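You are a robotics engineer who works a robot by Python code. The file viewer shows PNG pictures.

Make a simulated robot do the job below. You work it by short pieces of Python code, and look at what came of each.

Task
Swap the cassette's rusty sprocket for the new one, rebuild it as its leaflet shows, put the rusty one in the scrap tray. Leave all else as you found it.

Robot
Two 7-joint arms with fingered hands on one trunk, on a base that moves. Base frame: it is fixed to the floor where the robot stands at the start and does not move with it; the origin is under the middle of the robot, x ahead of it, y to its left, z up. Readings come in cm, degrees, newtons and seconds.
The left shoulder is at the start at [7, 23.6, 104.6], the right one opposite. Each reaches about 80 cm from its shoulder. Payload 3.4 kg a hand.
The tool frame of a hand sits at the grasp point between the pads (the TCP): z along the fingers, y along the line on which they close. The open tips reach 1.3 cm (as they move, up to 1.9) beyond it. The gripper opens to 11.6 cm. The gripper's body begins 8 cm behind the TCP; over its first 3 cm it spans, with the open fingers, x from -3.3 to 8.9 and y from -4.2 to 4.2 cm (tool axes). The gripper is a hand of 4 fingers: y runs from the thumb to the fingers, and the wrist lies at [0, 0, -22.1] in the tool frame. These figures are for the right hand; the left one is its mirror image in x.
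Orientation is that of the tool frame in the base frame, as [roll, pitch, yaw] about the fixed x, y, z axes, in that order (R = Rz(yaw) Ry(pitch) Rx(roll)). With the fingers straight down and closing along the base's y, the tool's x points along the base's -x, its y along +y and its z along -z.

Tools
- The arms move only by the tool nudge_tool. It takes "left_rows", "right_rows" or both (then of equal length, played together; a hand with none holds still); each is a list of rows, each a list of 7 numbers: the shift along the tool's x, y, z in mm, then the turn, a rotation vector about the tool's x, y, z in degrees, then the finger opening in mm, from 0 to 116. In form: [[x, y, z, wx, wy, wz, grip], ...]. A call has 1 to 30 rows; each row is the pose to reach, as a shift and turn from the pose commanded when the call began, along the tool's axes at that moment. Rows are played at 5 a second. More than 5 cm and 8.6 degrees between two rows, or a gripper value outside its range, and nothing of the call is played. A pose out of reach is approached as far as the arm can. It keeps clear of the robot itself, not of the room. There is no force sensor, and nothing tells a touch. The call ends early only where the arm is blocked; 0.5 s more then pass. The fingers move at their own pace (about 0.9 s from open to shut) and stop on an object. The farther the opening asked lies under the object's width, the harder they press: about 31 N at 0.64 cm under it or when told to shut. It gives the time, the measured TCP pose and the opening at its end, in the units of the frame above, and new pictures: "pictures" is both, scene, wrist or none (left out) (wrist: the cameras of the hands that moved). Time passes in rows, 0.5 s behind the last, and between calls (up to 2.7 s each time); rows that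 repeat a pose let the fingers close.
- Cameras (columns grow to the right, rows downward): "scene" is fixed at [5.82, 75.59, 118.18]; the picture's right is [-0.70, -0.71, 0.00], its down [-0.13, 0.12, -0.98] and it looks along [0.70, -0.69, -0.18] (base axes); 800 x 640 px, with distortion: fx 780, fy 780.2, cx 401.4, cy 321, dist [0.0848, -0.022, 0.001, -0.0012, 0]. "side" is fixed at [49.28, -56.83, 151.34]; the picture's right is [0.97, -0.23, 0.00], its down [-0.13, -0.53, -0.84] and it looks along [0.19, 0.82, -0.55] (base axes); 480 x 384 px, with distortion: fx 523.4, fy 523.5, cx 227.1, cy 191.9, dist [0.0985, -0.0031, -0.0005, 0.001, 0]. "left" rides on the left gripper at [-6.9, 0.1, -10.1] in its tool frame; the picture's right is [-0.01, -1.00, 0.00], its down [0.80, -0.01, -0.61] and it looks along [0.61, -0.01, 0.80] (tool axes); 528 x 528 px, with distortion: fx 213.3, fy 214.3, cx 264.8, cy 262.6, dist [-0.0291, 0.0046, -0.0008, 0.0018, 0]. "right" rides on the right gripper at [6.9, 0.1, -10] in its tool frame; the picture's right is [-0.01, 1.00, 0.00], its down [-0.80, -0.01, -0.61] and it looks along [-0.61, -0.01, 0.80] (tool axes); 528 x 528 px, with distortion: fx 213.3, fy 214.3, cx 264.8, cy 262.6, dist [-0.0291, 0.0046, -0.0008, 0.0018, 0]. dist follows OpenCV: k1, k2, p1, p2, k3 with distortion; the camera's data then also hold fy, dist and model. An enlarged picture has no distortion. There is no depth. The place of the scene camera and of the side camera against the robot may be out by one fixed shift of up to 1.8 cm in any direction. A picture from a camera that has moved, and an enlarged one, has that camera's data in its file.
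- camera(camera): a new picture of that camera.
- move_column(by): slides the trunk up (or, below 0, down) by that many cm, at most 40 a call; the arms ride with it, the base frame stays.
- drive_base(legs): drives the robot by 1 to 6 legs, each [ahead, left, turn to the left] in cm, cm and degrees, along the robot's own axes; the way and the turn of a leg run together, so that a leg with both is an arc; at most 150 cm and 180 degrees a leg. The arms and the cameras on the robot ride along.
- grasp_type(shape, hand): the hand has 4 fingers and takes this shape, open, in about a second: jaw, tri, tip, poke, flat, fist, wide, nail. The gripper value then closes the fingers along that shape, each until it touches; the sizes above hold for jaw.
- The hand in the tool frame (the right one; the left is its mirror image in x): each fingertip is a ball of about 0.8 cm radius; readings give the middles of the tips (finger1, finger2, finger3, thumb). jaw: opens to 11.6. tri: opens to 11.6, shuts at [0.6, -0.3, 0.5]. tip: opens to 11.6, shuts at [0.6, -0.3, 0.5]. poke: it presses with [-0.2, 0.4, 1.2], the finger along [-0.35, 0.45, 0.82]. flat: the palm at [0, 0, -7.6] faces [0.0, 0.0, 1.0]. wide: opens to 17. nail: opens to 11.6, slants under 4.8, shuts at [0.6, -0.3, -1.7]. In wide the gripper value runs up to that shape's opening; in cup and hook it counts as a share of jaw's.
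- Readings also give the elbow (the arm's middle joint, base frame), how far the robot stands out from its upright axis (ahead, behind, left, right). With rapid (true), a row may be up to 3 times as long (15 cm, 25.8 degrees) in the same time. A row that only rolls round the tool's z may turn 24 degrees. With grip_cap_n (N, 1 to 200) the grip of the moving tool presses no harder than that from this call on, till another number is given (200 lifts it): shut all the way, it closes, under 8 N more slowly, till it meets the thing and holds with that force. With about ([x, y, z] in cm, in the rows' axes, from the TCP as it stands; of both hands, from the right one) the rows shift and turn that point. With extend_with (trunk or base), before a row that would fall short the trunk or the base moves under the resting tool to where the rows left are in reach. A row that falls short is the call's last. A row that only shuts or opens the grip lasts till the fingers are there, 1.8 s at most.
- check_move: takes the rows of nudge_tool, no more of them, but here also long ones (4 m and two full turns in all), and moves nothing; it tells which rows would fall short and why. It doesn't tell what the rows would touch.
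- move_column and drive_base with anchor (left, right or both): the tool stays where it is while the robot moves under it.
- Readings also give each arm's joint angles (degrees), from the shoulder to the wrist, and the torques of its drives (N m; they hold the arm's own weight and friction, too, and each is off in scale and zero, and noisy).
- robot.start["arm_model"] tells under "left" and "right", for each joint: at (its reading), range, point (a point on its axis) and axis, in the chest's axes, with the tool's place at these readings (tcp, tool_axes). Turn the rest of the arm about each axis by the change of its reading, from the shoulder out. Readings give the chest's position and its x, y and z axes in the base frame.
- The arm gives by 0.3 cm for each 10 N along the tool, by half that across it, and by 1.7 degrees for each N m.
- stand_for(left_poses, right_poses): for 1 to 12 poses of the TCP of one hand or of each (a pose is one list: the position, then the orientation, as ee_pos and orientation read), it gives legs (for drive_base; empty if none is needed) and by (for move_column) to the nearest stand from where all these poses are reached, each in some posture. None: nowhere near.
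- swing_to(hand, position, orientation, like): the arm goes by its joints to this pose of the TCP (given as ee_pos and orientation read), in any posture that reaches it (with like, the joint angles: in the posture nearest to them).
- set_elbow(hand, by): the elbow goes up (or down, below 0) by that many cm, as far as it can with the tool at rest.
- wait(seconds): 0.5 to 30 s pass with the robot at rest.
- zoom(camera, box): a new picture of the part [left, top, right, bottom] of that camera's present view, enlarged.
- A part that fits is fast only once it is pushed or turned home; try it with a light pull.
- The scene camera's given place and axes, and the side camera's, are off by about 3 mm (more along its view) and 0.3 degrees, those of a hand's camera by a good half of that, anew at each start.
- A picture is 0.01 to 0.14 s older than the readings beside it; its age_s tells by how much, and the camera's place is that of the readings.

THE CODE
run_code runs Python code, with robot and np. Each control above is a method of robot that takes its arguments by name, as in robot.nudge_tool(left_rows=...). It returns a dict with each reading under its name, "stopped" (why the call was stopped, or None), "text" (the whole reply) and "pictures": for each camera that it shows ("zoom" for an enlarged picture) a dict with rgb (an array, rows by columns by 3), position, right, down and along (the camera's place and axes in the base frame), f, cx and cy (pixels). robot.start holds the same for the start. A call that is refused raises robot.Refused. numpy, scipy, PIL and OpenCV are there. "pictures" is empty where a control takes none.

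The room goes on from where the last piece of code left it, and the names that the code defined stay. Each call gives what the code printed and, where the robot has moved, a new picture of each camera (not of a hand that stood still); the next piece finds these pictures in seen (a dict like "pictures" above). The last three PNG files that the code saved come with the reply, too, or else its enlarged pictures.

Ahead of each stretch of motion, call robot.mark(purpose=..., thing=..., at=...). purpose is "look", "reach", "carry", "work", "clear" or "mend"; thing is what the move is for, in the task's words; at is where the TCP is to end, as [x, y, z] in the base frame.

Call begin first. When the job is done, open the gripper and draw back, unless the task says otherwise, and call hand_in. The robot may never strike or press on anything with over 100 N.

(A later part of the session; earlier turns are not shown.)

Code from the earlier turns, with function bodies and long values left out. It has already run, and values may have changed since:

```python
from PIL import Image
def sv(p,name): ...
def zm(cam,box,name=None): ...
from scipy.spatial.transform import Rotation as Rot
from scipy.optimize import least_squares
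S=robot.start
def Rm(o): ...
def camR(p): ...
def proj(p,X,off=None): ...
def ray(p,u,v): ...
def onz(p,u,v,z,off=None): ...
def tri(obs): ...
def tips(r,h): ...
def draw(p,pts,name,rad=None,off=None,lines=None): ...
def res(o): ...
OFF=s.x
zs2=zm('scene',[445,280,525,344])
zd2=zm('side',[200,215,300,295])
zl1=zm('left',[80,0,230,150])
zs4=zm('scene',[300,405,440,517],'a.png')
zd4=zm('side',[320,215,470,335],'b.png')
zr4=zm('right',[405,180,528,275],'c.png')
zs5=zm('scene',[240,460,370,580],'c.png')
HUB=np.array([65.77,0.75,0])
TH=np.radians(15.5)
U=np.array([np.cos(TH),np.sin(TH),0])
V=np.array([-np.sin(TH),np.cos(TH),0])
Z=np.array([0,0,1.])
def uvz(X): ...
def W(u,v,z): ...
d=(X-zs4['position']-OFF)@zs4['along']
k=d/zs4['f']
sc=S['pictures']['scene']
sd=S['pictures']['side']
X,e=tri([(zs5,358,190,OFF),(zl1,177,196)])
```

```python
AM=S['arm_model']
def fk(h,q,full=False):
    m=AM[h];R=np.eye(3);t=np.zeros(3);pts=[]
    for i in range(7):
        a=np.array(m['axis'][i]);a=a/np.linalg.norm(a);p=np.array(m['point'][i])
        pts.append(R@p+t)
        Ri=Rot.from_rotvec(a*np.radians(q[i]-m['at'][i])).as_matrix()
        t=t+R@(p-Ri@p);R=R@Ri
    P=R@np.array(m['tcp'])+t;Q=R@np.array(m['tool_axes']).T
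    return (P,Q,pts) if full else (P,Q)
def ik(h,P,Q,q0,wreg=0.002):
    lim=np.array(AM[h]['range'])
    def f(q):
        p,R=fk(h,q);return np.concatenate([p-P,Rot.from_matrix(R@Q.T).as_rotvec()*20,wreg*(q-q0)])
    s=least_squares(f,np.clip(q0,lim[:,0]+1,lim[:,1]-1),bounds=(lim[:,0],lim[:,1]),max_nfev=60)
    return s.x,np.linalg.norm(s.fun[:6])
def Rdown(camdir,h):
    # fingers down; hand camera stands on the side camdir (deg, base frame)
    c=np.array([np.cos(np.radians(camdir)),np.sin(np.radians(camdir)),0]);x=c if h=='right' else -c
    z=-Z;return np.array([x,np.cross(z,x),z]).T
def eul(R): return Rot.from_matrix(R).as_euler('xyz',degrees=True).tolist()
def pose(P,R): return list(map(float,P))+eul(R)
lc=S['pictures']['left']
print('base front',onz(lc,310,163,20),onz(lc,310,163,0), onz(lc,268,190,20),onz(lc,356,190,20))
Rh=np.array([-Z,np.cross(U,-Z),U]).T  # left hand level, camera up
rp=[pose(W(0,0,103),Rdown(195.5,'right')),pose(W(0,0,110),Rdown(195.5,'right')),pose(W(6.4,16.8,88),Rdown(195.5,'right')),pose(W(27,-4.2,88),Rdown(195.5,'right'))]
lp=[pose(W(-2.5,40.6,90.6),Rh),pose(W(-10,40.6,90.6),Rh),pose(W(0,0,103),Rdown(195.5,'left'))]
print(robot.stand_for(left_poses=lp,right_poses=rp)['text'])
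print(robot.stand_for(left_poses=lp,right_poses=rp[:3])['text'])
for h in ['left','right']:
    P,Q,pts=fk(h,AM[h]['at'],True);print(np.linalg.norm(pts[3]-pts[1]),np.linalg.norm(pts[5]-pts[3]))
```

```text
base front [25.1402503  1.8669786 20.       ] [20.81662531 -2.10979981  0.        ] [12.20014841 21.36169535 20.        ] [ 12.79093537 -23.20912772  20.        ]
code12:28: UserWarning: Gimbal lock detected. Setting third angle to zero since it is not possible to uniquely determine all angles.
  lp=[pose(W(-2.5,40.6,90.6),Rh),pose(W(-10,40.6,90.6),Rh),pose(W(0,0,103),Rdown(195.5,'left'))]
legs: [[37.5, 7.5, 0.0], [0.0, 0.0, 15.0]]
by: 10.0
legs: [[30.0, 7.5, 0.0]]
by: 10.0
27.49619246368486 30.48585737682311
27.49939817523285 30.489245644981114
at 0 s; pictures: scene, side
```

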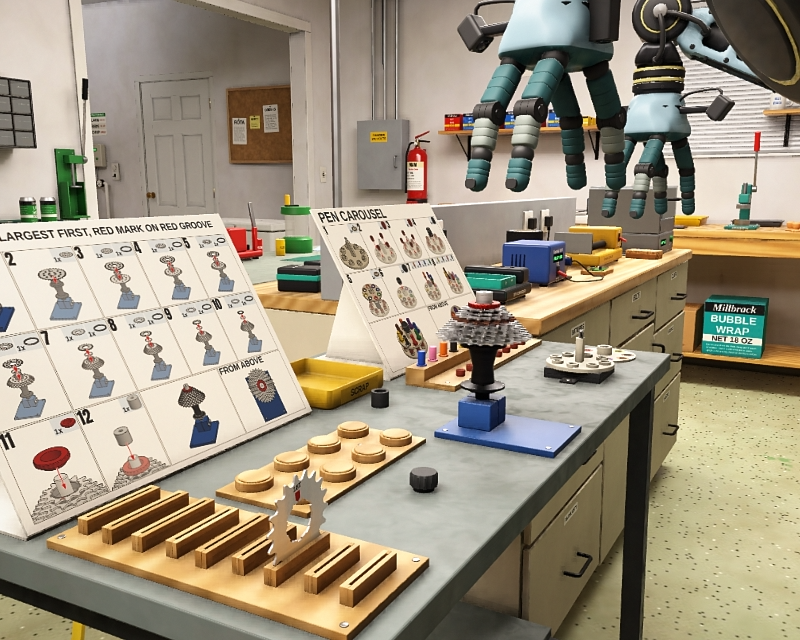

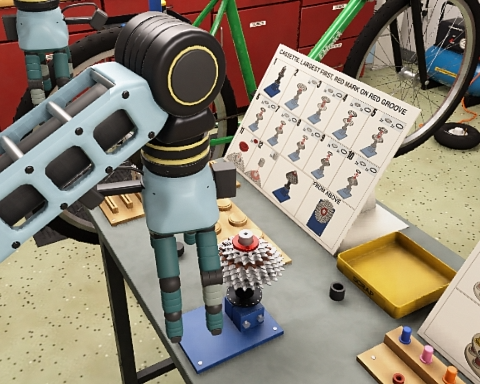

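```python
import warnings;warnings.filterwarnings('ignore')
def tochest(P,R,cu,cv,cz,hd):
    C=W(cu,cv,cz);Rc=Rot.from_euler('z',hd,degrees=True).as_matrix()
    return Rc.T@(P-C),Rc.T@R
rng=np.random.default_rng(0)
def best(h,P,Q,n=6):
    lim=np.array(AM[h]['range']);out=None
    for k in range(n):
        q0=np.array(AM[h]['at']) if k==0 else lim[:,0]+rng.random(7)*(lim[:,1]-lim[:,0])
        mid=lim.mean(1);half=(lim[:,1]-lim[:,0])/2
        def f(q):
            p,R=fk(h,q);return np.concatenate([p-P,Rot.from_matrix(R@Q.T).as_rotvec()*20,0.3*((q-mid)/half)**3])
        s=least_squares(f,np.clip(q0,lim[:,0]+1,lim[:,1]-1),bounds=(lim[:,0],lim[:,1]),max_nfev=40)
        e=np.linalg.norm(s.fun[:6]);m=np.min(np.minimum(s.x-lim[:,0],lim[:,1]-s.x))
        if out is None or s.cost<out[0]: out=(s.cost,e,m,s.x)
    return out
tests=[('right','hub',W(0,0,110),Rdown(195.5,'right')),('right','peg',W(6.4,16.8,88),Rdown(195.5,'right')),('right','tray',W(26.5,-4.2,88),Rdown(195.5,'right')),
('left','rack',W(-2.5,40.6,90.6),Rh),('left','rack pre',W(-9,40.6,92),Rh),('left','hub',W(0,0,106),Rdown(15.5,'left')),('left','hub2',W(0,0,106),Rdown(195.5,'left'))]
for cu,cv,cz in [(-36,8,122),(-36,8,130),(-40,8,125),(-33,8,125)]:
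    print(cu,cv,cz)
    for h,n,P,R in tests:
        p,q=tochest(P,R,cu,cv,cz,15.5);c,e,m,x=best(h,p,q,3)
        print('  ',h,n,round(e,2),round(m),x.round(),fk(h,x,True)[2][3].round())
rc=S['pictures']['right'];print('legs',uvz(onz(rc,390,93,0)),uvz(onz(rc,199,160,0)))
```

```text
-36 8 122
   right hub 0.01 7 [ 131.   33. -112.  118.  -58.   77.  165.] [ 26. -36.  15.]
   right peg 0.01 4 [ 78.  -2. -98.  74. -99.  79. 168.] [ 33. -20.  -6.]
   right tray 0.15 13 [ 78.  -3. -89.  15. -95.  78. 109.] [ 33. -19.  -6.]
   left rack 0.0 22 [ -11.   81.  -70.  122.  -86.  -81. -131.] [ 6. 50. -7.]
   left rack pre 0.0 18 [ -16.   84.  -78.  126.  -93.  -92. -131.] [ 6. 51. -5.]
   left hub 0.0 26 [111.   3. -99.  94. -69.  81.  -2.] [32. 22. 10.]
   left hub2 0.0 26 [107.   3. -95.  94. 107. -85.  -0.] [33. 22.  8.]
-36 8 130
   right hub 0.01 1 [ 119.   33. -114.  122.  -72.   72.  171.] [ 29. -36.  11.]
   right peg 0.0 18 [ 62.  -5. -91.  63.  64. -79. -19.] [ 30. -18. -13.]
   right tray 1.63 10 [ 71.  -5. -97.  12. -89.  67. 108.] [ 32. -19.  -9.]
   left rack 0.02 31 [ -35.   57.  -37.  102. -104.  -65. -123.] [ -1.  46. -15.]
   left rack pre 0.02 6 [ -60.   41.  -12.  107. -128.  -57. -114.] [-10.  41. -13.]
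   left hub 3.97 0 [ 151.  -23. -145.  105. -164.  -35.  119.] [20. 11. 20.]
   left hub2 0.37 0 [  57.   -3.  -65.   95. -123.  115.  172.] [ 30.  20. -14.]
-40 8 125
   right hub 0.01 10 [ 123.   31. -112.  111.  -65.   78.  162.] [ 28. -36.  12.]
   right peg 0.01 15 [  72.   -7.  -94.   57. -104.   79.  157.] [ 32. -17.  -8.]
   right tray 3.22 10 [  76.   -5. -102.   12.  -83.   68.  107.] [ 33. -19.  -7.]
   left rack 0.0 31 [-13.  73. -60. 113.  94.  72.  50.] [  6.  49. -11.]
   left rack pre 0.01 25 [ -14.   79.  -71.  119.  -90.  -84. -130.] [ 6. 50. -8.]
   left hub 8.95 0 [ 16. -23. -42. 109. 164. 115. -53.] [ 16.  11. -23.]
   left hub2 0.01 4 [ 117.   -2. -112.   87.  -59.   71.  168.] [31. 20. 12.]
-33 8 125
   right hub 0.01 2 [ 132.   33. -115.  126.  -61.   72.  170.] [ 26. -36.  15.]
   right peg 0.0 22 [ 71.  -1. -96.  78.  72. -81.  -8.] [ 32. -20.  -9.]
   right tray 0.0 33 [ 75.  10. -93.  41. -96.  76. 122.] [ 33. -26.  -7.]
   left rack 0.0 28 [-18.  76. -67. 116.  88.  83.  51.] [ 5. 49. -9.]
   left rack pre 0.0 21 [ -22.   78.  -75.  118.  -97.  -94. -130.] [ 4. 50. -8.]
   left hub 9.39 0 [   0.  -23.  -50.  121.  -22. -115.  126.] [  9.  11. -24.]
   left hub2 0.01 1 [ 134.   -6. -119.  101.  -45.   58.  171.] [27. 18. 18.]
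legs [-9.43 43.76  0.  ] [ -7.64 -53.75   0.  ]
at 0 s; pictures: none, as the robot has not moved
```

```python
last=dict(S)
def show(r,hs=('left','right')):
    global last
    last=r
    print('t',r['t'],'stopped',r['stopped'],'base',r['robot x, y, heading'],'chest',r['chest position'])
    for h in hs:
        print(h,r[h+'_ee_pos'],uvz(r[h+'_ee_pos']),r[h+'_orientation'],'w',r[h+'_grip_width'],'q',r[h+'_joint angles'])
        print('   tips',r[h+'_fingertips'],'tq',r[h+'_joint torques'],'elbow',r[h+'_elbow'])
robot.mark(purpose='reach',thing='cassette end cap',at=[65.8,0.8,103.9])
r=robot.move_column(by=19,anchor='both');show(r)
r=robot.drive_base(legs=[[28.0,-7.2,15.5]]);show(r)
```

```text
t 3.2 stopped None base [-0.24, -0.02, 0.0] chest [0.37, -0.06, 123.41]
left [41.34, 23.11, 117.51] [-17.57  28.08 117.51] [-180.0, 0.0, 180.0] w 11.6 q [-26.6, 131.9, 44.2, 110.1, -52.3, 85.9, -46.0]
   tips [[-1.82, 6.58, 0.5], [1.97, 6.56, 0.58], [1.82, -6.6, 0.46], [-1.88, -6.55, 0.49]] tq [7.89, 3.59, 4.27, -3.46, -0.01, 0.01, 0.0] elbow [17.75, 42.46, 140.18]
right [54.21, -17.22, 113.87] [-15.94 -14.23 113.87] [180.0, 0.0, 179.9] w 11.58 q [123.6, 28.6, -119.1, 76.1, -59.2, 86.9, 129.2]
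   tips [[1.96, 6.53, 0.55], [-1.87, 6.6, 0.49], [-1.88, -6.58, 0.54], [1.8, -6.58, 0.5]] tq [12.21, -1.22, 8.12, -4.36, 0.16, 0.24, -0.01] elbow [28.7, -34.37, 136.12]
t 5.7 stopped None base [28.64, -3.47, 15.4] chest [28.79, -3.49, 123.5]
left [62.21, 29.66, 117.77] [  4.3   28.81 117.77] [-179.9, 0.0, -164.8] w 11.6 q [-26.3, 131.8, 44.3, 110.2, -52.2, 86.1, -46.0]
   tips [[-1.82, 6.58, 0.5], [1.97, 6.56, 0.58], [1.82, -6.6, 0.46], [-1.88, -6.55, 0.49]] tq [7.77, 4.48, 4.31, -3.68, -0.01, -0.07, -0.02] elbow [34.41, 42.02, 140.28]
right [85.27, -5.83, 114.01] [ 17.03 -11.55 114.01] [180.0, 0.0, -164.7] w 11.58 q [123.7, 28.7, -119.1, 76.3, -59.2, 87.0, 129.2]
   tips [[1.96, 6.53, 0.55], [-1.87, 6.6, 0.49], [-1.88, -6.58, 0.54], [1.8, -6.58, 0.5]] tq [11.92, -0.94, 7.31, -3.88, 0.07, 0.23, -0.08] elbow [65.35, -29.24, 136.26]
at 6 s; pictures: scene, right, left, side
```

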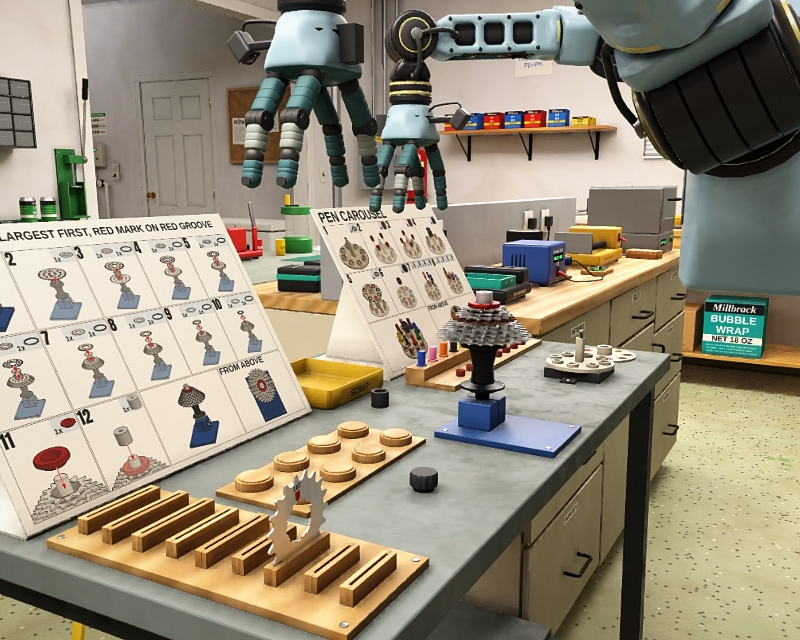

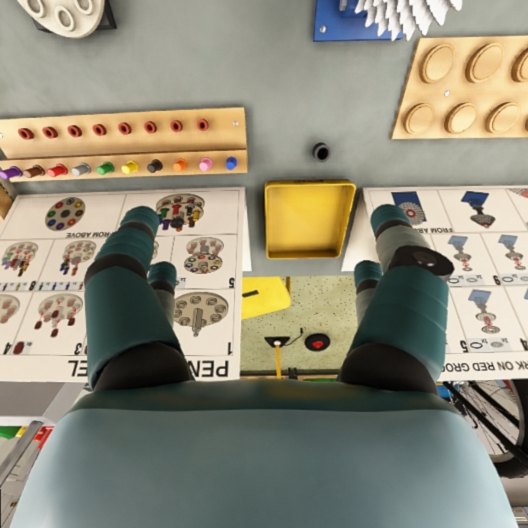

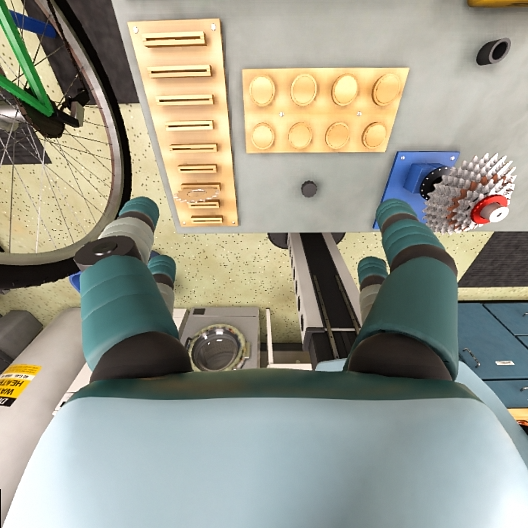

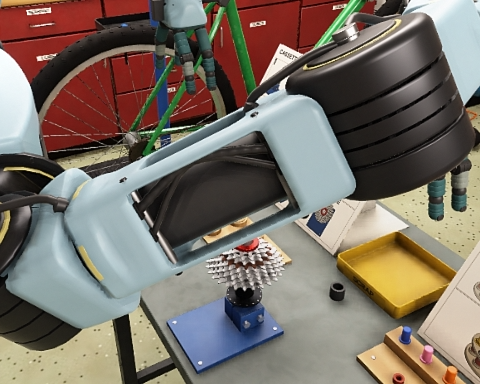

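```python
zl2=zm('left',[418,140,528,250],'a.png')
zl3=zm('left',[160,150,250,240],'b.png')
zl4=zm('left',[235,40,415,220],'c.png')
print(zl2['position'],zl2['along'])
```

```text
[ 68.88  31.71 127.8 ] [-0.582  -0.1666 -0.796 ]
at 6 s; pictures: a.png, b.png, c.png
```

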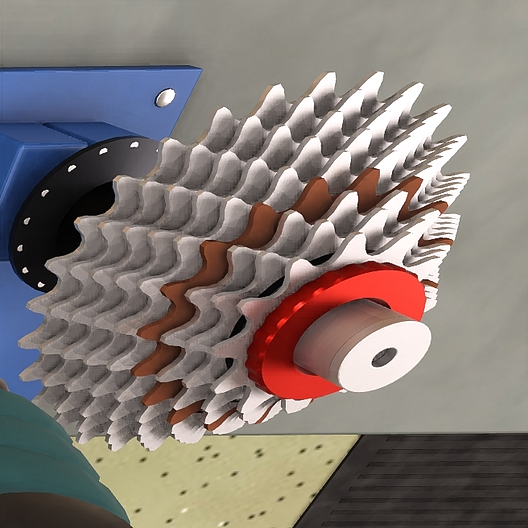

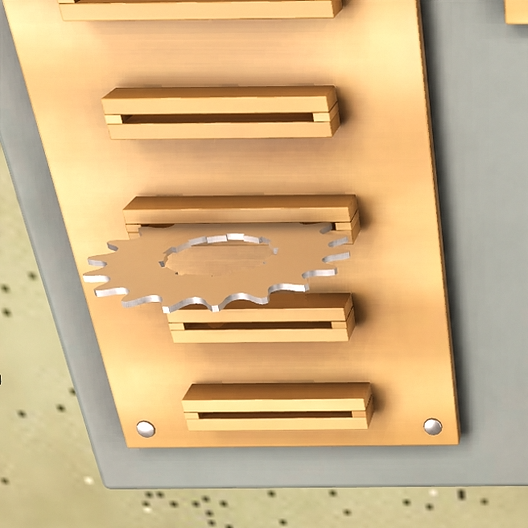

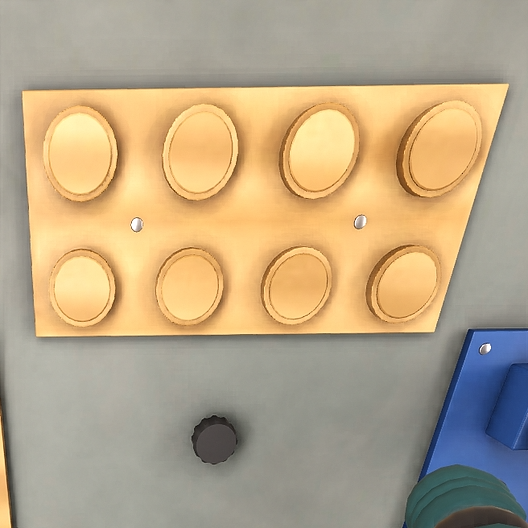

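```python
print(tri([(zs2,395,118,OFF),(zd2,219,90,OFF),(zl2,384,357)]))
from scipy.spatial.transform import Slerp
def meas(h,r=None):
    r=r or last; return np.array(r[h+'_ee_pos'],float),Rm(r[h+'_orientation'])
CMD={h:meas(h) for h in ('left','right')}; GR={'left':116.,'right':116.}
def path(h,wps,v=3.5,w=7.5,blend=2.0,ease=True,nmin=1):
    # wps: (P,R,grip[,speed factor]); returns absolute rows along a rounded path
    K=[(CMD[h][0],CMD[h][1],GR[h],1.)]
    for q in wps:
        K.append((K[-1][0] if q[0] is None else np.array(q[0],float),K[-1][1] if q[1] is None else q[1],K[-1][2] if q[2] is None else q[2],q[3] if len(q)>3 else 1.))
    T=[0]
    for a,b in zip(K,K[1:]):
        ang=np.degrees(Rot.from_matrix(a[1].T@b[1]).magnitude())
        T.append(T[-1]+max(np.linalg.norm(b[0]-a[0])/(v*b[3]),ang/w,1e-3))
    T=np.array(T);sl=Slerp(T,Rot.from_matrix([k[1] for k in K]))
    PP=np.array([k[0] for k in K]);G=[k[2] for k in K]
    b=blend if ease else 0
    n=max(int(np.ceil(T[-1]+b-1e-6)),nmin);sc_=T[-1]/max(n-b,1e-6) if n>b else None
    out=[]
    for i in range(1,n+1):
        if sc_ is None or b==0: ts=np.array([T[-1]*i/n])
        else: ts=np.clip((i-np.linspace(0,b,9))*sc_,0,T[-1])
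        if i==n: ts=np.array([T[-1]])
        P=np.array([np.interp(ts,T,PP[:,j]).mean() for j in range(3)])
        out.append((P,sl(ts.mean()).as_matrix(),float(np.interp(ts.mean(),T,G))))
    return out
def torows(h,ab):
    P0,R0=CMD[h]
    return [list(map(float,R0.T@(P-P0)*10))+list(map(float,Rot.from_matrix(R0.T@R).as_rotvec(degrees=True)))+[round(float(g),2)] for P,R,g in ab]
def play(d,pictures='none',quiet=False,**kw):
    n=max(len(a) for a in d.values())
    d={h:a+[a[-1]]*(n-len(a)) for h,a in d.items()}
    k=int(np.ceil(n/30));step=int(np.ceil(n/k))
    for i in range(0,n,step):
        r=robot.nudge_tool(**{h+'_rows':torows(h,a[i:i+step]) for h,a in d.items()},pictures=pictures,**kw)
        for h,a in d.items():
            e=a[i:i+step][-1];CMD[h]=(e[0],e[1]);GR[h]=e[2]
        if r['stopped']: print('STOPPED',r['text']);break
    global last
    last=r
    if not quiet:
        show(r,tuple(d))
        for h in d:
            P,R=meas(h,r);print('   err',(P-CMD[h][0]).round(2),Rot.from_matrix(R@CMD[h][1].T).as_rotvec(degrees=True).round(1))
    return r
def go(h,wps,v=3.5,w=7.5,blend=2.0,ease=True,nmin=1,**kw): return play({h:path(h,wps,v,w,blend,ease,nmin)},**kw)
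def chk(h,wps,**kw):
    ab=path(h,wps,**kw);st=int(np.ceil(len(ab)/30));ab=ab[::-1][::st][::-1]
    print(len(ab),robot.check_move(**{h+'_rows':torows(h,ab)})['text'])
RC=Rdown(309,'right')
chk('right',[(W(0,0,108.5),RC,50)])
```

```text
(array([ 65.98678304,   0.66777701, 103.67321544]), [0.07979713958465576, 0.29527176863054455, 0.3052556947771749])
18 every row is in reach
right fingertips at the last pose, as now bent (base frame): [[62.0, -4.9, 107.9], [59.6, -2.0, 107.9], [69.9, 6.3, 107.9], [72.3, 3.4, 107.9]]
at 6 s; pictures: scene, side
```

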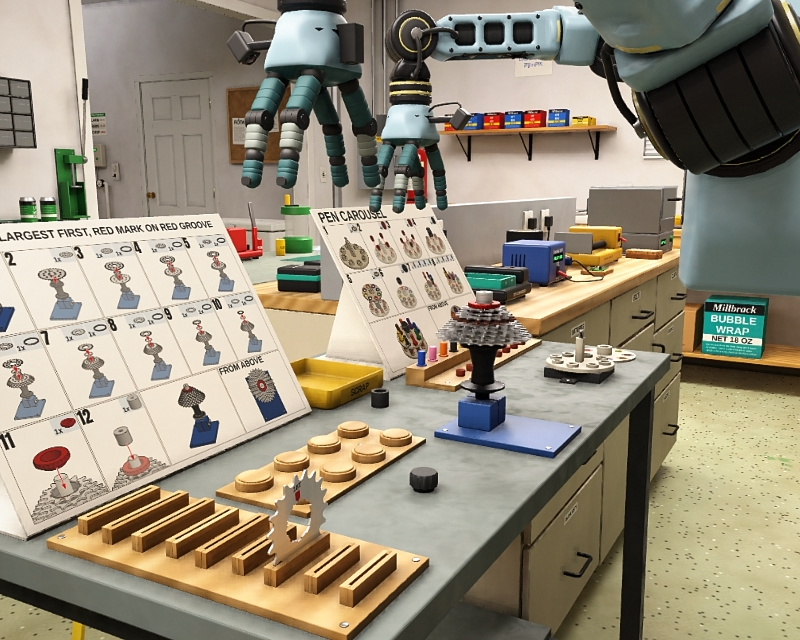

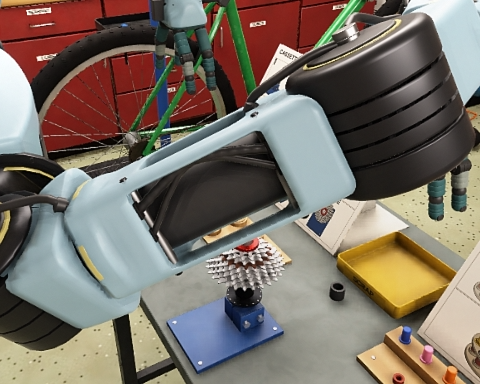

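```python
HUB=np.array([65.9,0.7,0])
robot.mark(purpose='reach',thing='cassette end cap',at=[65.5,0.9,103.9])
r=robot.grasp_type(shape='tri',hand='right');show(r,('right',))
off=RC@np.array([0.6,-0.3,0])
r=go('right',[(W(0,0,110)-off,RC,45),(W(0,0,106.8)-off,RC,36)],w=8.3)
```

```text
t 6.5 stopped None base [28.65, -3.47, 15.4] chest [29.02, -3.44, 123.47]
right [85.63, -5.78, 113.84] [ 17.28 -11.52 113.84] [180.0, -0.1, -164.7] w 11.58 q [123.6, 28.6, -119.1, 76.1, -59.2, 87.0, 129.1]
   tips [[1.96, 6.53, 0.55], [-1.87, 6.6, 0.49], [-1.88, -6.58, 0.54], [1.8, -6.58, 0.5]] tq [12.87, -0.49, 7.55, -3.45, 0.12, 0.12, -0.07] elbow [65.37, -29.48, 136.02]
t 10.6 stopped None base [28.65, -3.47, 15.4] chest [28.95, -3.29, 123.56]
right [65.44, 1.11, 106.66] [ -0.33   0.52 106.66] [-180.0, -0.3, -51.0] w 3.63 q [116.7, 29.4, -105.6, 117.3, -70.2, 78.2, 59.0]
   tips [[1.86, 2.5, 0.41], [-1.9, 2.64, 0.42], [-1.89, -2.59, 0.46], [1.99, -2.62, 0.45]] tq [9.65, 1.1, 8.03, -2.76, -0.03, 0.24, -0.06] elbow [66.43, -28.94, 133.9]
   err [ 0.15  0.13 -0.14] [-0.2 -0.2 -0. ]
at 11 s; pictures: scene, right, side
```

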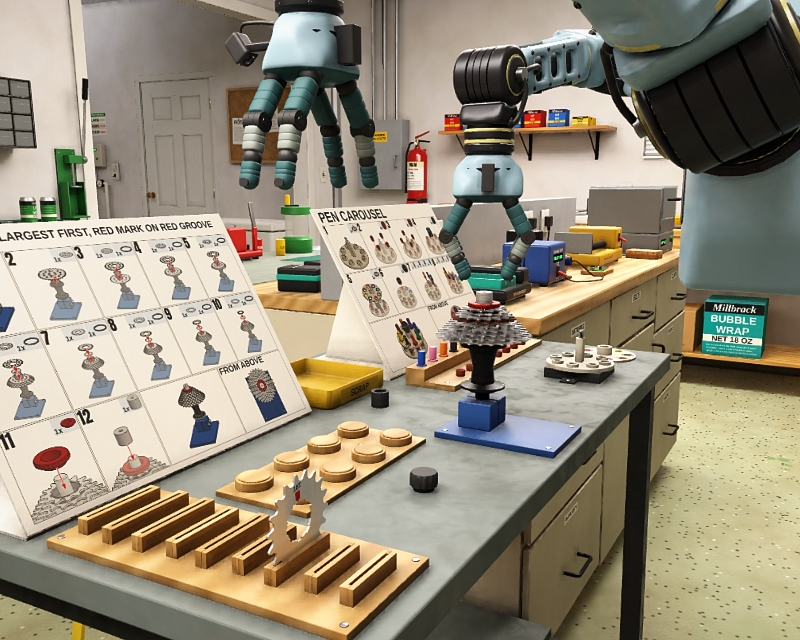

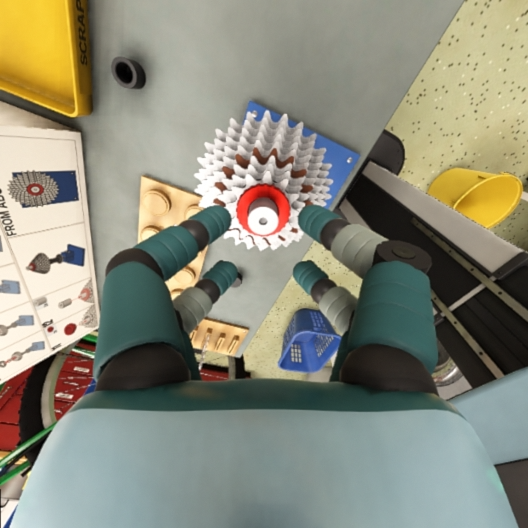

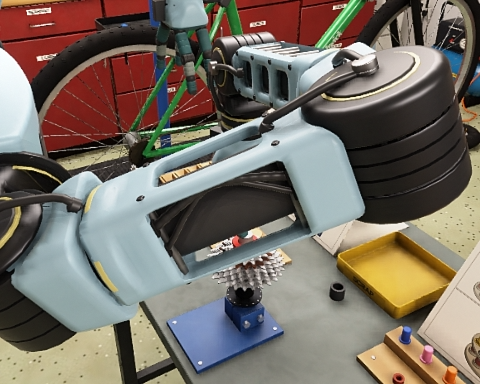

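```python
zr5=zm('right',[190,105,340,255],'a.png')
zr6=zm('right',[219,165,309,255],'b.png')
zs6=zm('scene',[420,230,550,334]);draw(zs6,tips(last,'right'),'c.png',0.8,OFF)
print(zr6['position'],zr6['f'])
```

```text
[ 69.72  -4.25 116.82] 1243.9
at 11 s; pictures: a.png, b.png, c.png
```

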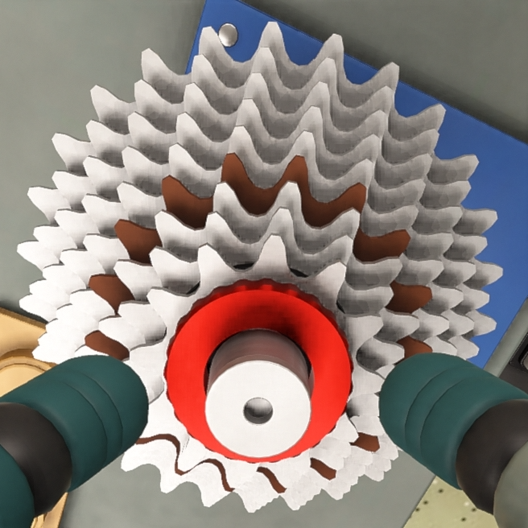

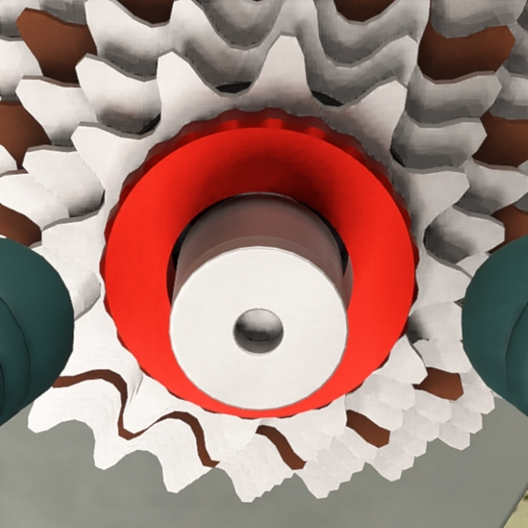

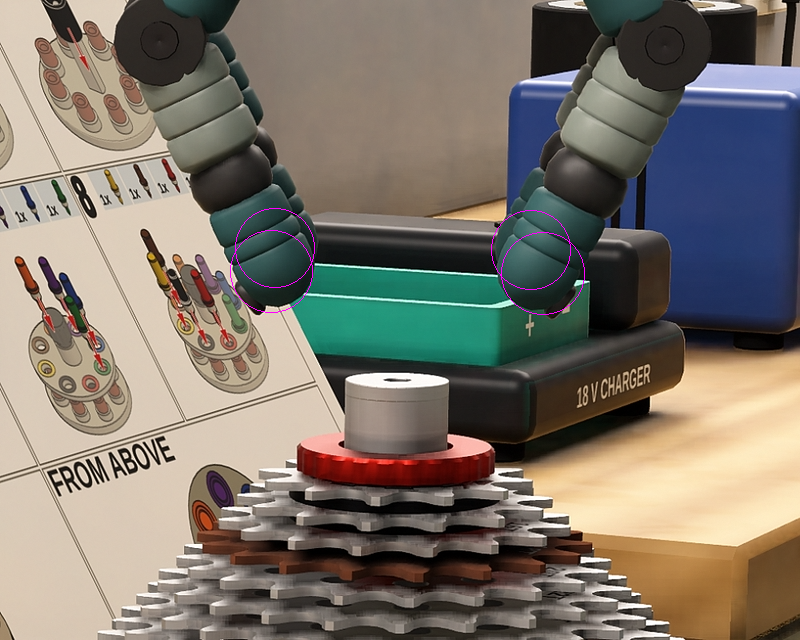

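```python
from scipy.ndimage import map_coordinates,gaussian_filter
def circ(C,r,n=120,ax=None,a0=0,a1=360):
    a=np.radians(np.linspace(a0,a1,n));e1,e2=(np.array([1.,0,0]),np.array([0,1.,0])) if ax is None else ax
    return np.array(C)+r*(np.outer(np.cos(a),e1)+np.outer(np.sin(a),e2))
def edgepts(p,L,off=None,win=6,thr=4):
    im=gaussian_filter(p['rgb'].astype(float),(0.8,0.8,0));uv=proj(p,L,off)
    t=np.gradient(uv,axis=0);t/=np.linalg.norm(t,axis=1)[:,None];nrm=np.stack([t[:,1],-t[:,0]],1)
    s=np.arange(-win,win+.01,0.25);out=[]
    for q,nn in zip(uv,nrm):
        xy=q+np.outer(s,nn)
        if xy.min()<1 or xy[:,0].max()>im.shape[1]-2 or xy[:,1].max()>im.shape[0]-2: continue
        v=np.stack([map_coordinates(im[...,c],[xy[:,1],xy[:,0]],order=1) for c in range(3)],1)
        g=np.linalg.norm(v[4:]-v[:-4],axis=1);k=g.argmax()
        if g[k]>thr: out.append(xy[k+2])
    return np.array(out)
def fitcirc(p,C,r,off=None,arcs=((0,360),),win=6,fixr=False):
    C=np.array(C,float)
    for w_ in (win,max(win/2,2.5)):
        E=np.vstack([edgepts(p,circ(C,r,max(int((b-a)/3),8),None,a,b),off,w_) for a,b in arcs])
        X=np.array([onz(p,u,v,C[2],off) for u,v in E])[:,:2]
        s=least_squares(lambda x:np.linalg.norm(X-x[:2],axis=1)-(r if fixr else x[2]),[C[0],C[1],r],loss='soft_l1',f_scale=0.005)
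        C[:2]=s.x[:2];r=r if fixr else s.x[2]
    return C,r,float(np.median(abs(s.fun)))
Tn=tips(last,'right')
cal2=[(zs6,Tn[2],(271,266)),(zs6,Tn[1],(541,270))]
print(Tn,[proj(zs6,X,OFF) for _,X,_ in cal2])
OFF2=OFF+np.array([0,0,-0.1])
X,e=tri([(zs2,395,118,OFF2),(zr6,259,330)]);print(X,e)
C,rr,m=fitcirc(zr6,X,1.03);print('cap',C,rr,m)
C2,rr2,m=fitcirc(zr6,[C[0],C[1],X[2]-1.3],1.9,win=10);print('ring',C2,rr2,m)
draw(zr6,None,'a.png',lines=[circ(C,rr),circ(C2,rr2)])
draw(zs2,None,'b.png',off=OFF2,lines=[circ(C,rr),circ(C2,rr2)])
```

```text
[[ 64.66900597  -1.91044099 106.25974451]
 [ 62.19402625   0.92344223 106.23005743]
 [ 66.26492455   4.20685376 106.19011033]
 [ 68.72993562   1.21048906 106.22042574]] [array([[271.20625324, 271.93681647]]), array([[543.03303831, 273.36728396]])]
[ 65.7934869    0.87409811 103.68752572] [0.009809177492846278, 0.009809177492844533]
cap [ 65.80289808   0.89920503 103.68752572] 1.0250770593775576 0.0035864083656220735
ring [ 65.7966278    0.89955947 102.38752572] 1.9219643007100475 0.008025109305392464
at 11 s; pictures: a.png, b.png
```

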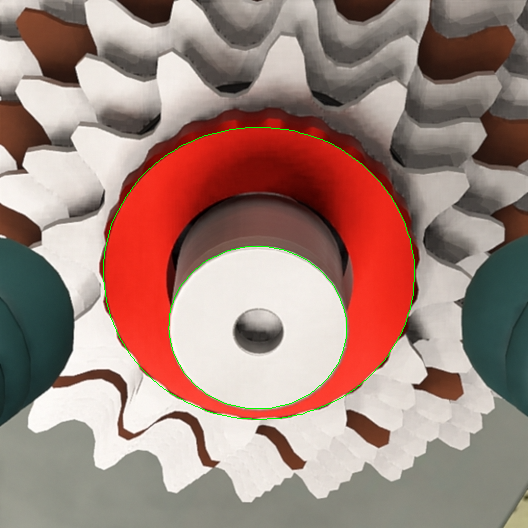

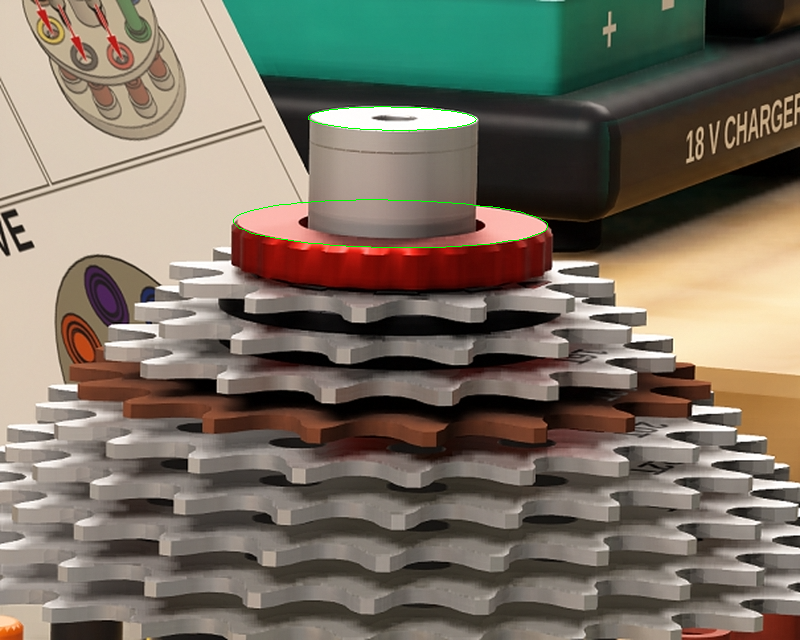

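```python
HUB=np.array([65.80,0.90,0])
def sync(h): CMD[h]=meas(h)
sync('right')
r=go('right',[(W(0,0,105.4)-off,RC,25)],v=1.0,blend=1)
zs7=zm('scene',[420,230,550,334]);draw(zs7,tips(last,'right'),'c.png',0.8,OFF2)
```

```text
t 12.3 stopped None base [28.65, -3.47, 15.4] chest [28.96, -3.3, 123.56]
right [65.32, 0.97, 105.65] [ -0.44   0.2  105.65] [179.9, 0.3, -50.8] w 2.4 q [115.6, 29.6, -106.4, 118.1, -71.4, 77.0, 59.3]
   tips [[1.85, 1.99, 0.51], [-1.93, 2.03, 0.5], [-1.84, -2.1, 0.42], [1.93, -2.04, 0.48]] tq [10.2, 0.86, 8.13, -2.52, 0.11, 0.15, -0.06] elbow [66.68, -29.14, 133.52]
   err [ 0.13 -0.21  0.25] [0.2 0.3 0.2]
at 12 s; pictures: scene, right, side, c.png
```

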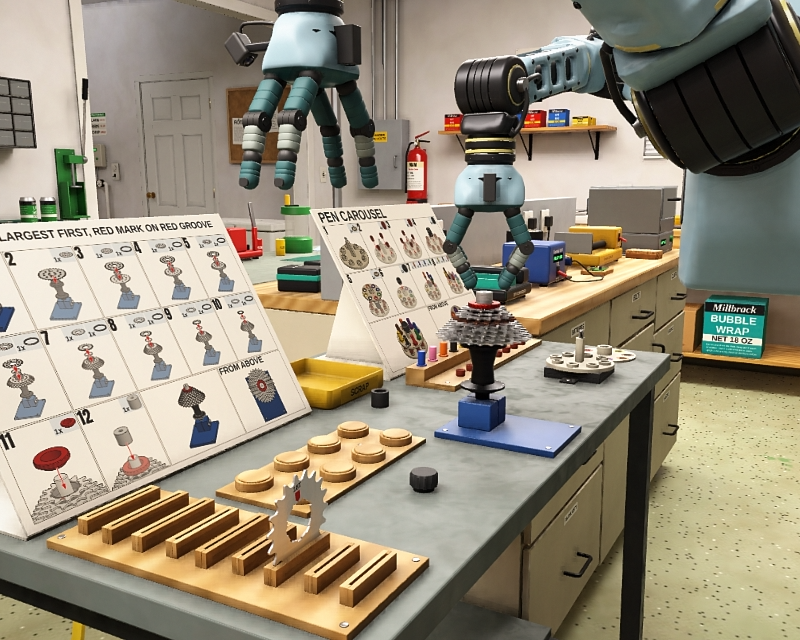

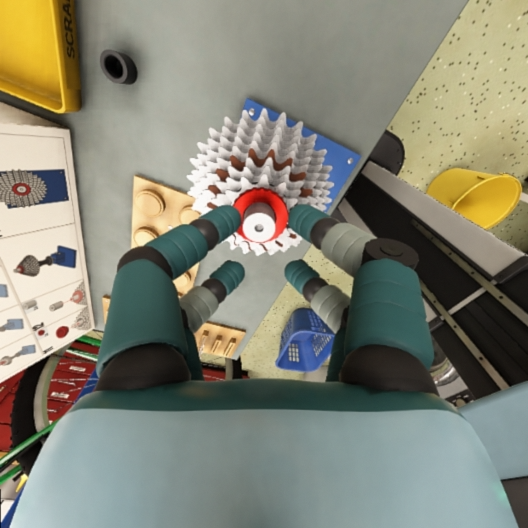

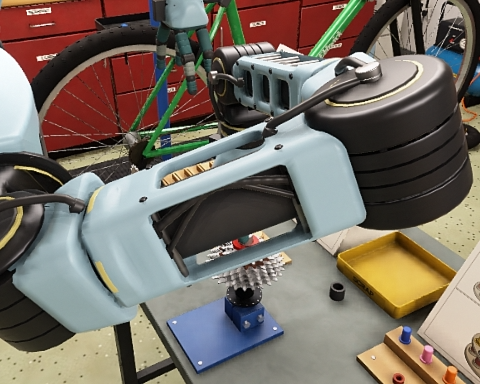

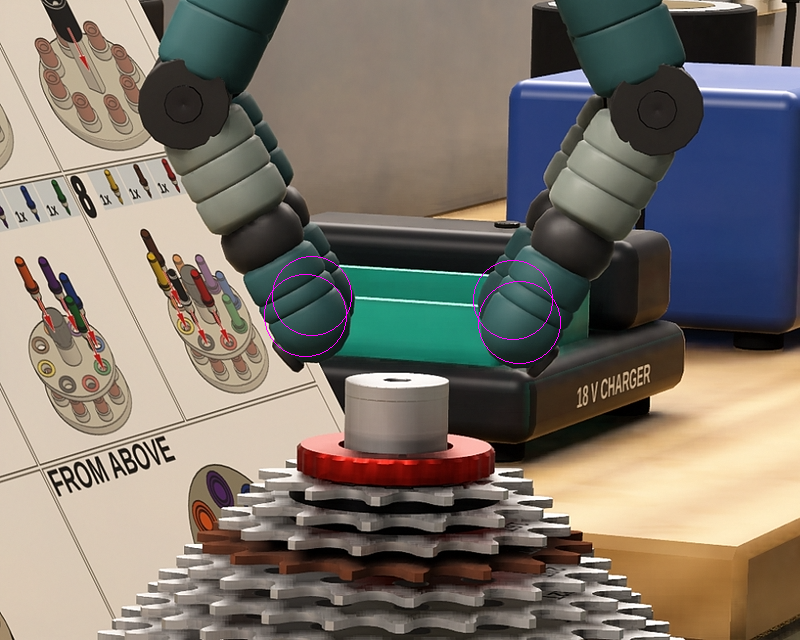

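```python
zr7=zm('right',[215,170,305,260],'b.png')
X=onz(zr7,*proj(zr7,W(0,0,103.69))[0],103.69)
C,rr,m=fitcirc(zr7,W(0,0,103.69),1.03,win=20,arcs=((200,420),));C,rr,m=fitcirc(zr7,C,rr,win=6);print(C,rr,m)
draw(zr7,None,'a.png',lines=[circ(C,rr),circ(W(0,0,103.69),1.025)])
for r_ in (r,):
    P,Q=fk('right',r_['right_joint angles']);A=np.array(r_['chest axes']).T
    print(A@P+r_['chest position'],eul(A@Q))
print(r['text'])
```

```text
[ 65.69679476   0.84176372 103.69      ] 1.0322763640415855 0.0043329177598625535
[ 65.00452673   0.97620814 105.74405923] [179.97184851582077, 0.2884538344617989, -50.802626221444655]
t: 12.3
left_ee_pos: [62.55, 29.85, 117.62]
left_orientation: [-179.9, -0.1, -164.8]
left_grip_width: 11.6
left_shape: jaw
left_fingertips: [[-1.82, 6.58, 0.5], [1.97, 6.56, 0.58], [1.82, -6.6, 0.46], [-1.88, -6.55, 0.49]]
left_joint angles: [-26.6, 131.9, 44.2, 110.0, -52.3, 85.9, -46.0]
left_joint torques: [8.27, 4.01, 4.4, -3.61, 0.0, 0.02, -0.02]
left_elbow: [34.15, 42.36, 140.27]
right_ee_pos: [65.32, 0.97, 105.65]
right_orientation: [179.9, 0.3, -50.8]
right_grip_width: 2.4
right_shape: tri
right_fingertips: [[1.85, 1.99, 0.51], [-1.93, 2.03, 0.5], [-1.84, -2.1, 0.42], [1.93, -2.04, 0.48]]
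right_joint angles: [115.6, 29.6, -106.4, 118.1, -71.4, 77.0, 59.3]
right_joint torques: [10.2, 0.86, 8.13, -2.52, 0.11, 0.15, -0.06]
right_elbow: [66.68, -29.14, 133.52]
right joints allow a turn about the tool's z of: [150.0, -230.0]
trunk travel left (down, up): [-74.1, 19.9]
robot x, y, heading: [28.65, -3.47, 15.4]
stands out: [51.0, 26.3, 50.4, 41.1]
chest position: [28.96, -3.3, 123.56]
chest axes: [[0.9644, 0.2643, -0.0025], [-0.2643, 0.9644, -0.0006], [0.0022, 0.0012, 1.0]]
at 12 s; pictures: b.png, a.png
```

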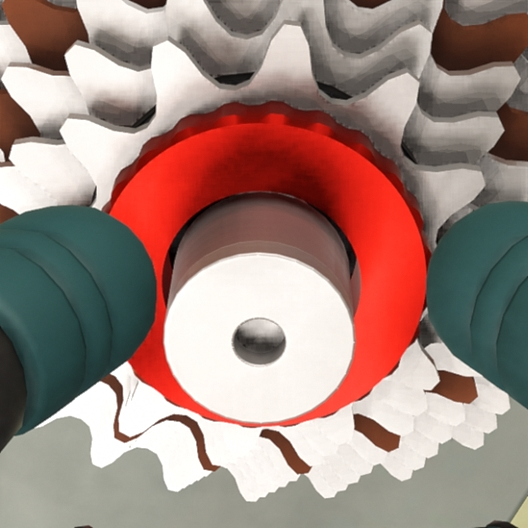

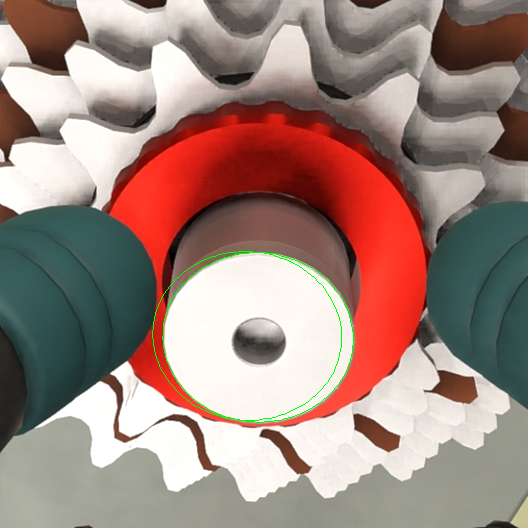

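```python
def camtool(p,r,h):
    P,R=meas(h,r);return R.T@(np.array(p['position'])-P),camR(p)@R
print(camtool(zr7,last,'right'),camtool(S['pictures']['right'],S,'right'),camtool(S['pictures']['left'],S,'left'))
zr8=zm('right',[195,180,345,330])
def sphere_outline(p,X,r,n=60):
    d=X-np.array(p['position']);D=np.linalg.norm(d);d/=D
    e1=np.cross(d,p['down']);e1/=np.linalg.norm(e1);e2=np.cross(d,e1)
    return circ(X-d*r*r/D,r*np.sqrt(1-r*r/D/D),n,(e1,e2))
P,R=meas('right');tn=np.array([[1.9,2.03,.48],[-1.9,2.03,.48],[-1.9,-2.03,.48],[1.9,-2.03,.48]])
draw(zr8,None,'a.png',lines=[sphere_outline(zr8,P+R@t,0.8) for t in tn])
Image.open('a.png').resize((1056,1056),Image.LANCZOS).save('a.png')
```

```text
(array([  6.82372097,   0.1933609 , -10.1055452 ]), array([[-0.00861998,  0.99990231, -0.00210976],
       [-0.79439401, -0.00805544, -0.60726389],
       [-0.60732171, -0.00366885,  0.79438561]])) (array([ 6.71266584,  0.0556752 , -9.98164904]), array([[-0.00905429,  0.99991525,  0.00206099],
       [-0.7945741 , -0.00585545, -0.60712528],
       [-0.60712492, -0.00712489,  0.79464962]])) (array([ -6.99,   0.11, -10.07]), array([[-1.050e-02, -1.000e+00,  6.000e-04],
       [ 7.948e-01, -8.800e-03, -6.068e-01],
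       [ 6.068e-01, -5.900e-03,  7.949e-01]]))
at 12 s; pictures: a.png
```

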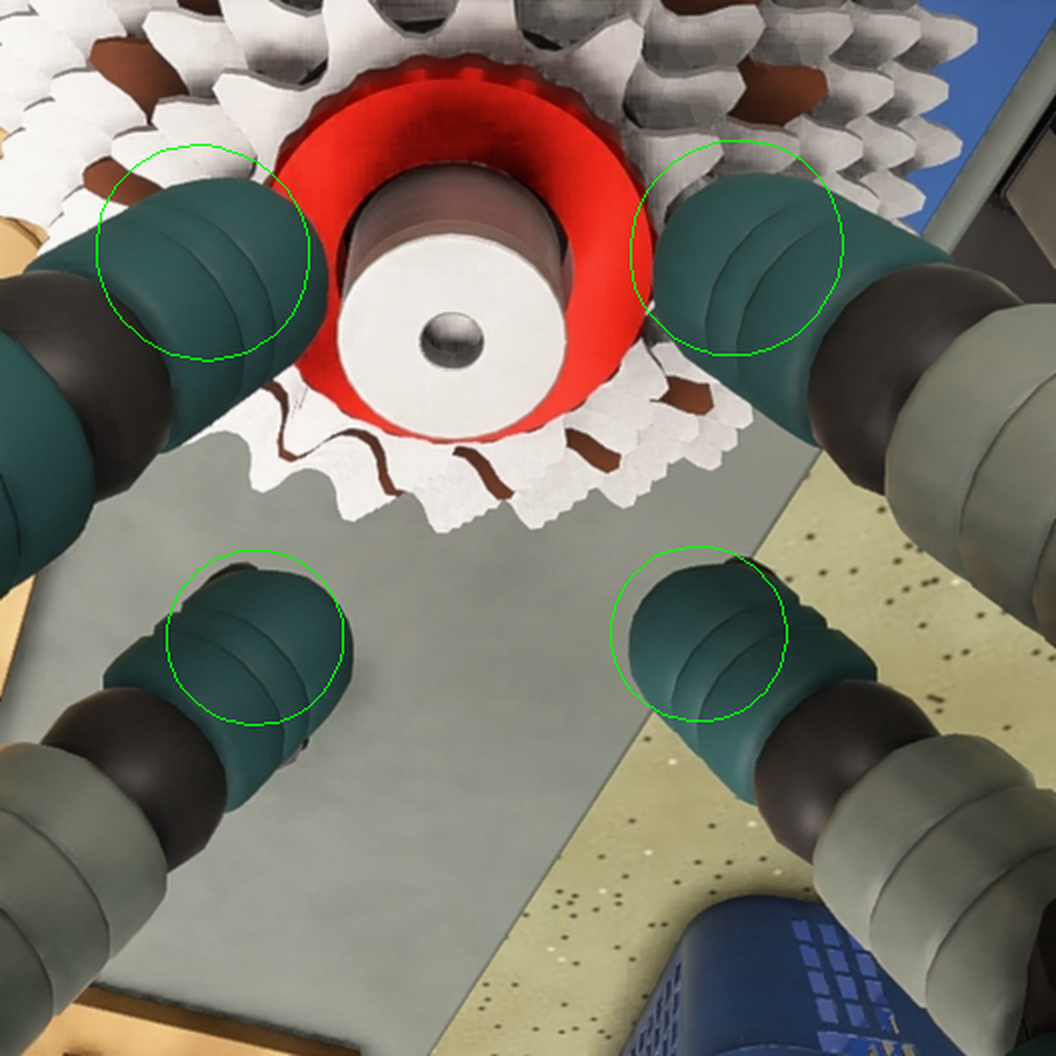

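```python
def orth(M): u_,s_,vt=np.linalg.svd(M);return u_@vt
CT={'right':(np.array([6.95,0.05,-10.0]),orth(np.array([[-0.009,1,0],[-0.7945,-0.007,-0.6072],[-0.6072,-0.0055,0.7945]]))),
    'left':(np.array([-6.92,0.1,-10.08]),orth(np.array([[-0.0105,-1,0.0006],[0.7948,-0.0088,-0.6068],[0.6068,-0.0059,0.7949]])))}
def atpose(p,h,P,R):
    q=dict(p);c,M=CT[h];q['position']=P+R@c;A=M@R.T;q['right'],q['down'],q['along']=A;return q
def fitc3(p,C,r,arcs=((0,360),),wins=(8,4,2.5),off=None,ax=None):
    # 3D centre of a circle of known radius and plane direction
    C=np.array(C,float);e1,e2=(np.array([1.,0,0]),np.array([0,1.,0])) if ax is None else ax;nz=np.cross(e1,e2)
    o=np.array(p['position'])+(0 if off is None else off)
    for w_ in wins:
        E=np.vstack([e for e in [edgepts(p,circ(C,r,max(int((b-a)/3),8),ax,a,b),off,w_) for a,b in arcs] if len(e)])
        D=np.array([ray(p,u,v) for u,v in E])
        def f(x):
            X=o+D*(((x-o)@nz)/(D@nz))[:,None];return np.linalg.norm(X-x,axis=1)-r
        s=least_squares(f,C,loss='soft_l1',f_scale=0.004);C=s.x
    return C,float(np.median(abs(s.fun)))
def locate(p,h,Cw,r,guess=None,name=None,**kw):
    # true TCP from a known horizontal circle seen by the hand camera
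    P,R=meas(h);R=Rot.from_matrix([R,CMD[h][1]]).mean().as_matrix()
    q=atpose(p,h,P,R);C,m=fitc3(q,Cw if guess is None else guess,r,**kw)
    if name: draw(q,None,name,lines=[circ(C,r)])
    return P-(C-Cw),m
CAPT=W(0,0,103.69)
Pt,m=locate(zr7,'right',CAPT,1.025,name='a.png',wins=(16,8,4,2.5));print(Pt,m,'cmd',CMD['right'][0],'meas',meas('right')[0])
q=atpose(zr6,'right',np.array([65.44,1.11,106.66]),RC);C,m=fitc3(q,CAPT,1.025,wins=(16,8,4,2.5));print('prev true',np.array([65.44,1.11,106.66])-(C-CAPT),m)
```

```text
[ 65.18169137   1.0576292  105.67890771] 0.004384566421930858 cmd [ 65.18926398   1.17749146 105.4       ] meas [ 65.32   0.97 105.65]
prev true [ 65.2564696    1.39425034 106.04081047] 0.01799559700443254
at 12 s; pictures: a.png
```

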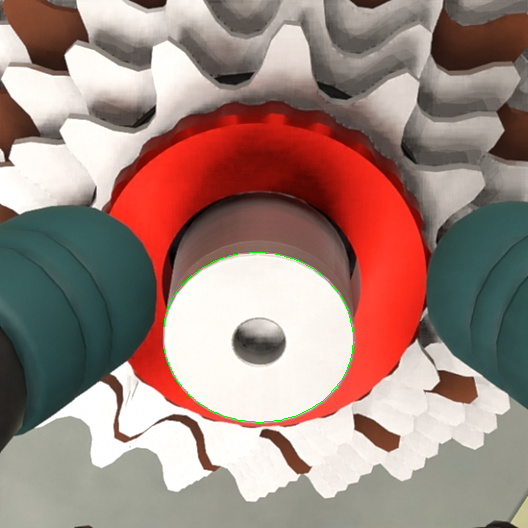

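```python
def settrue(h,P): CMD[h]=(np.array(P,float),CMD[h][1])
settrue('right',[65.22,1.02,105.55])
Pc=W(0,0,103.87)-RC@np.array([1.9,0,0])
r=go('right',[(Pc+[0,0,1.2],RC,30),(Pc,RC,30)],v=1.0,blend=1)
r=go('right',[(None,None,0)],ease=False,grip_cap_n=20)
zs7=zm('scene',[420,230,550,334],'a.png');zr7=zm('right',[205,150,325,270],'b.png')
```

```text
t 13.4 stopped None base [28.65, -3.47, 15.4] chest [28.97, -3.3, 123.56]
right [64.64, 2.49, 103.79] [ -0.69   1.84 103.79] [179.8, 0.3, -50.8] w 2.89 q [113.6, 26.1, -107.4, 117.0, -73.5, 74.9, 61.6]
   tips [[1.92, 2.33, 0.43], [-1.87, 2.32, 0.52], [-1.84, -2.32, 0.46], [1.88, -2.39, 0.46]] tq [9.77, 0.11, 8.07, -2.91, 0.06, 0.07, -0.1] elbow [67.32, -27.29, 132.93]
   err [ 0.04  0.11 -0.08] [0.1 0.3 0.2]
t 14.6 stopped None base [28.65, -3.47, 15.4] chest [28.95, -3.3, 123.56]
right [64.59, 2.48, 103.79] [ -0.74   1.85 103.79] [179.9, 0.3, -50.8] w 1.38 q [113.6, 26.2, -107.4, 117.1, -73.6, 74.8, 61.6]
   tips [[1.92, 1.84, 0.5], [-1.86, 0.66, 0.51], [-1.91, -0.83, 0.48], [1.88, -1.78, 0.48]] tq [9.81, 0.73, 7.5, -2.17, 0.16, 0.15, -0.09] elbow [67.32, -27.29, 132.93]
   err [-0.01  0.1  -0.08] [0.2 0.3 0.2]
at 15 s; pictures: scene, right, side, a.png, b.png
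```

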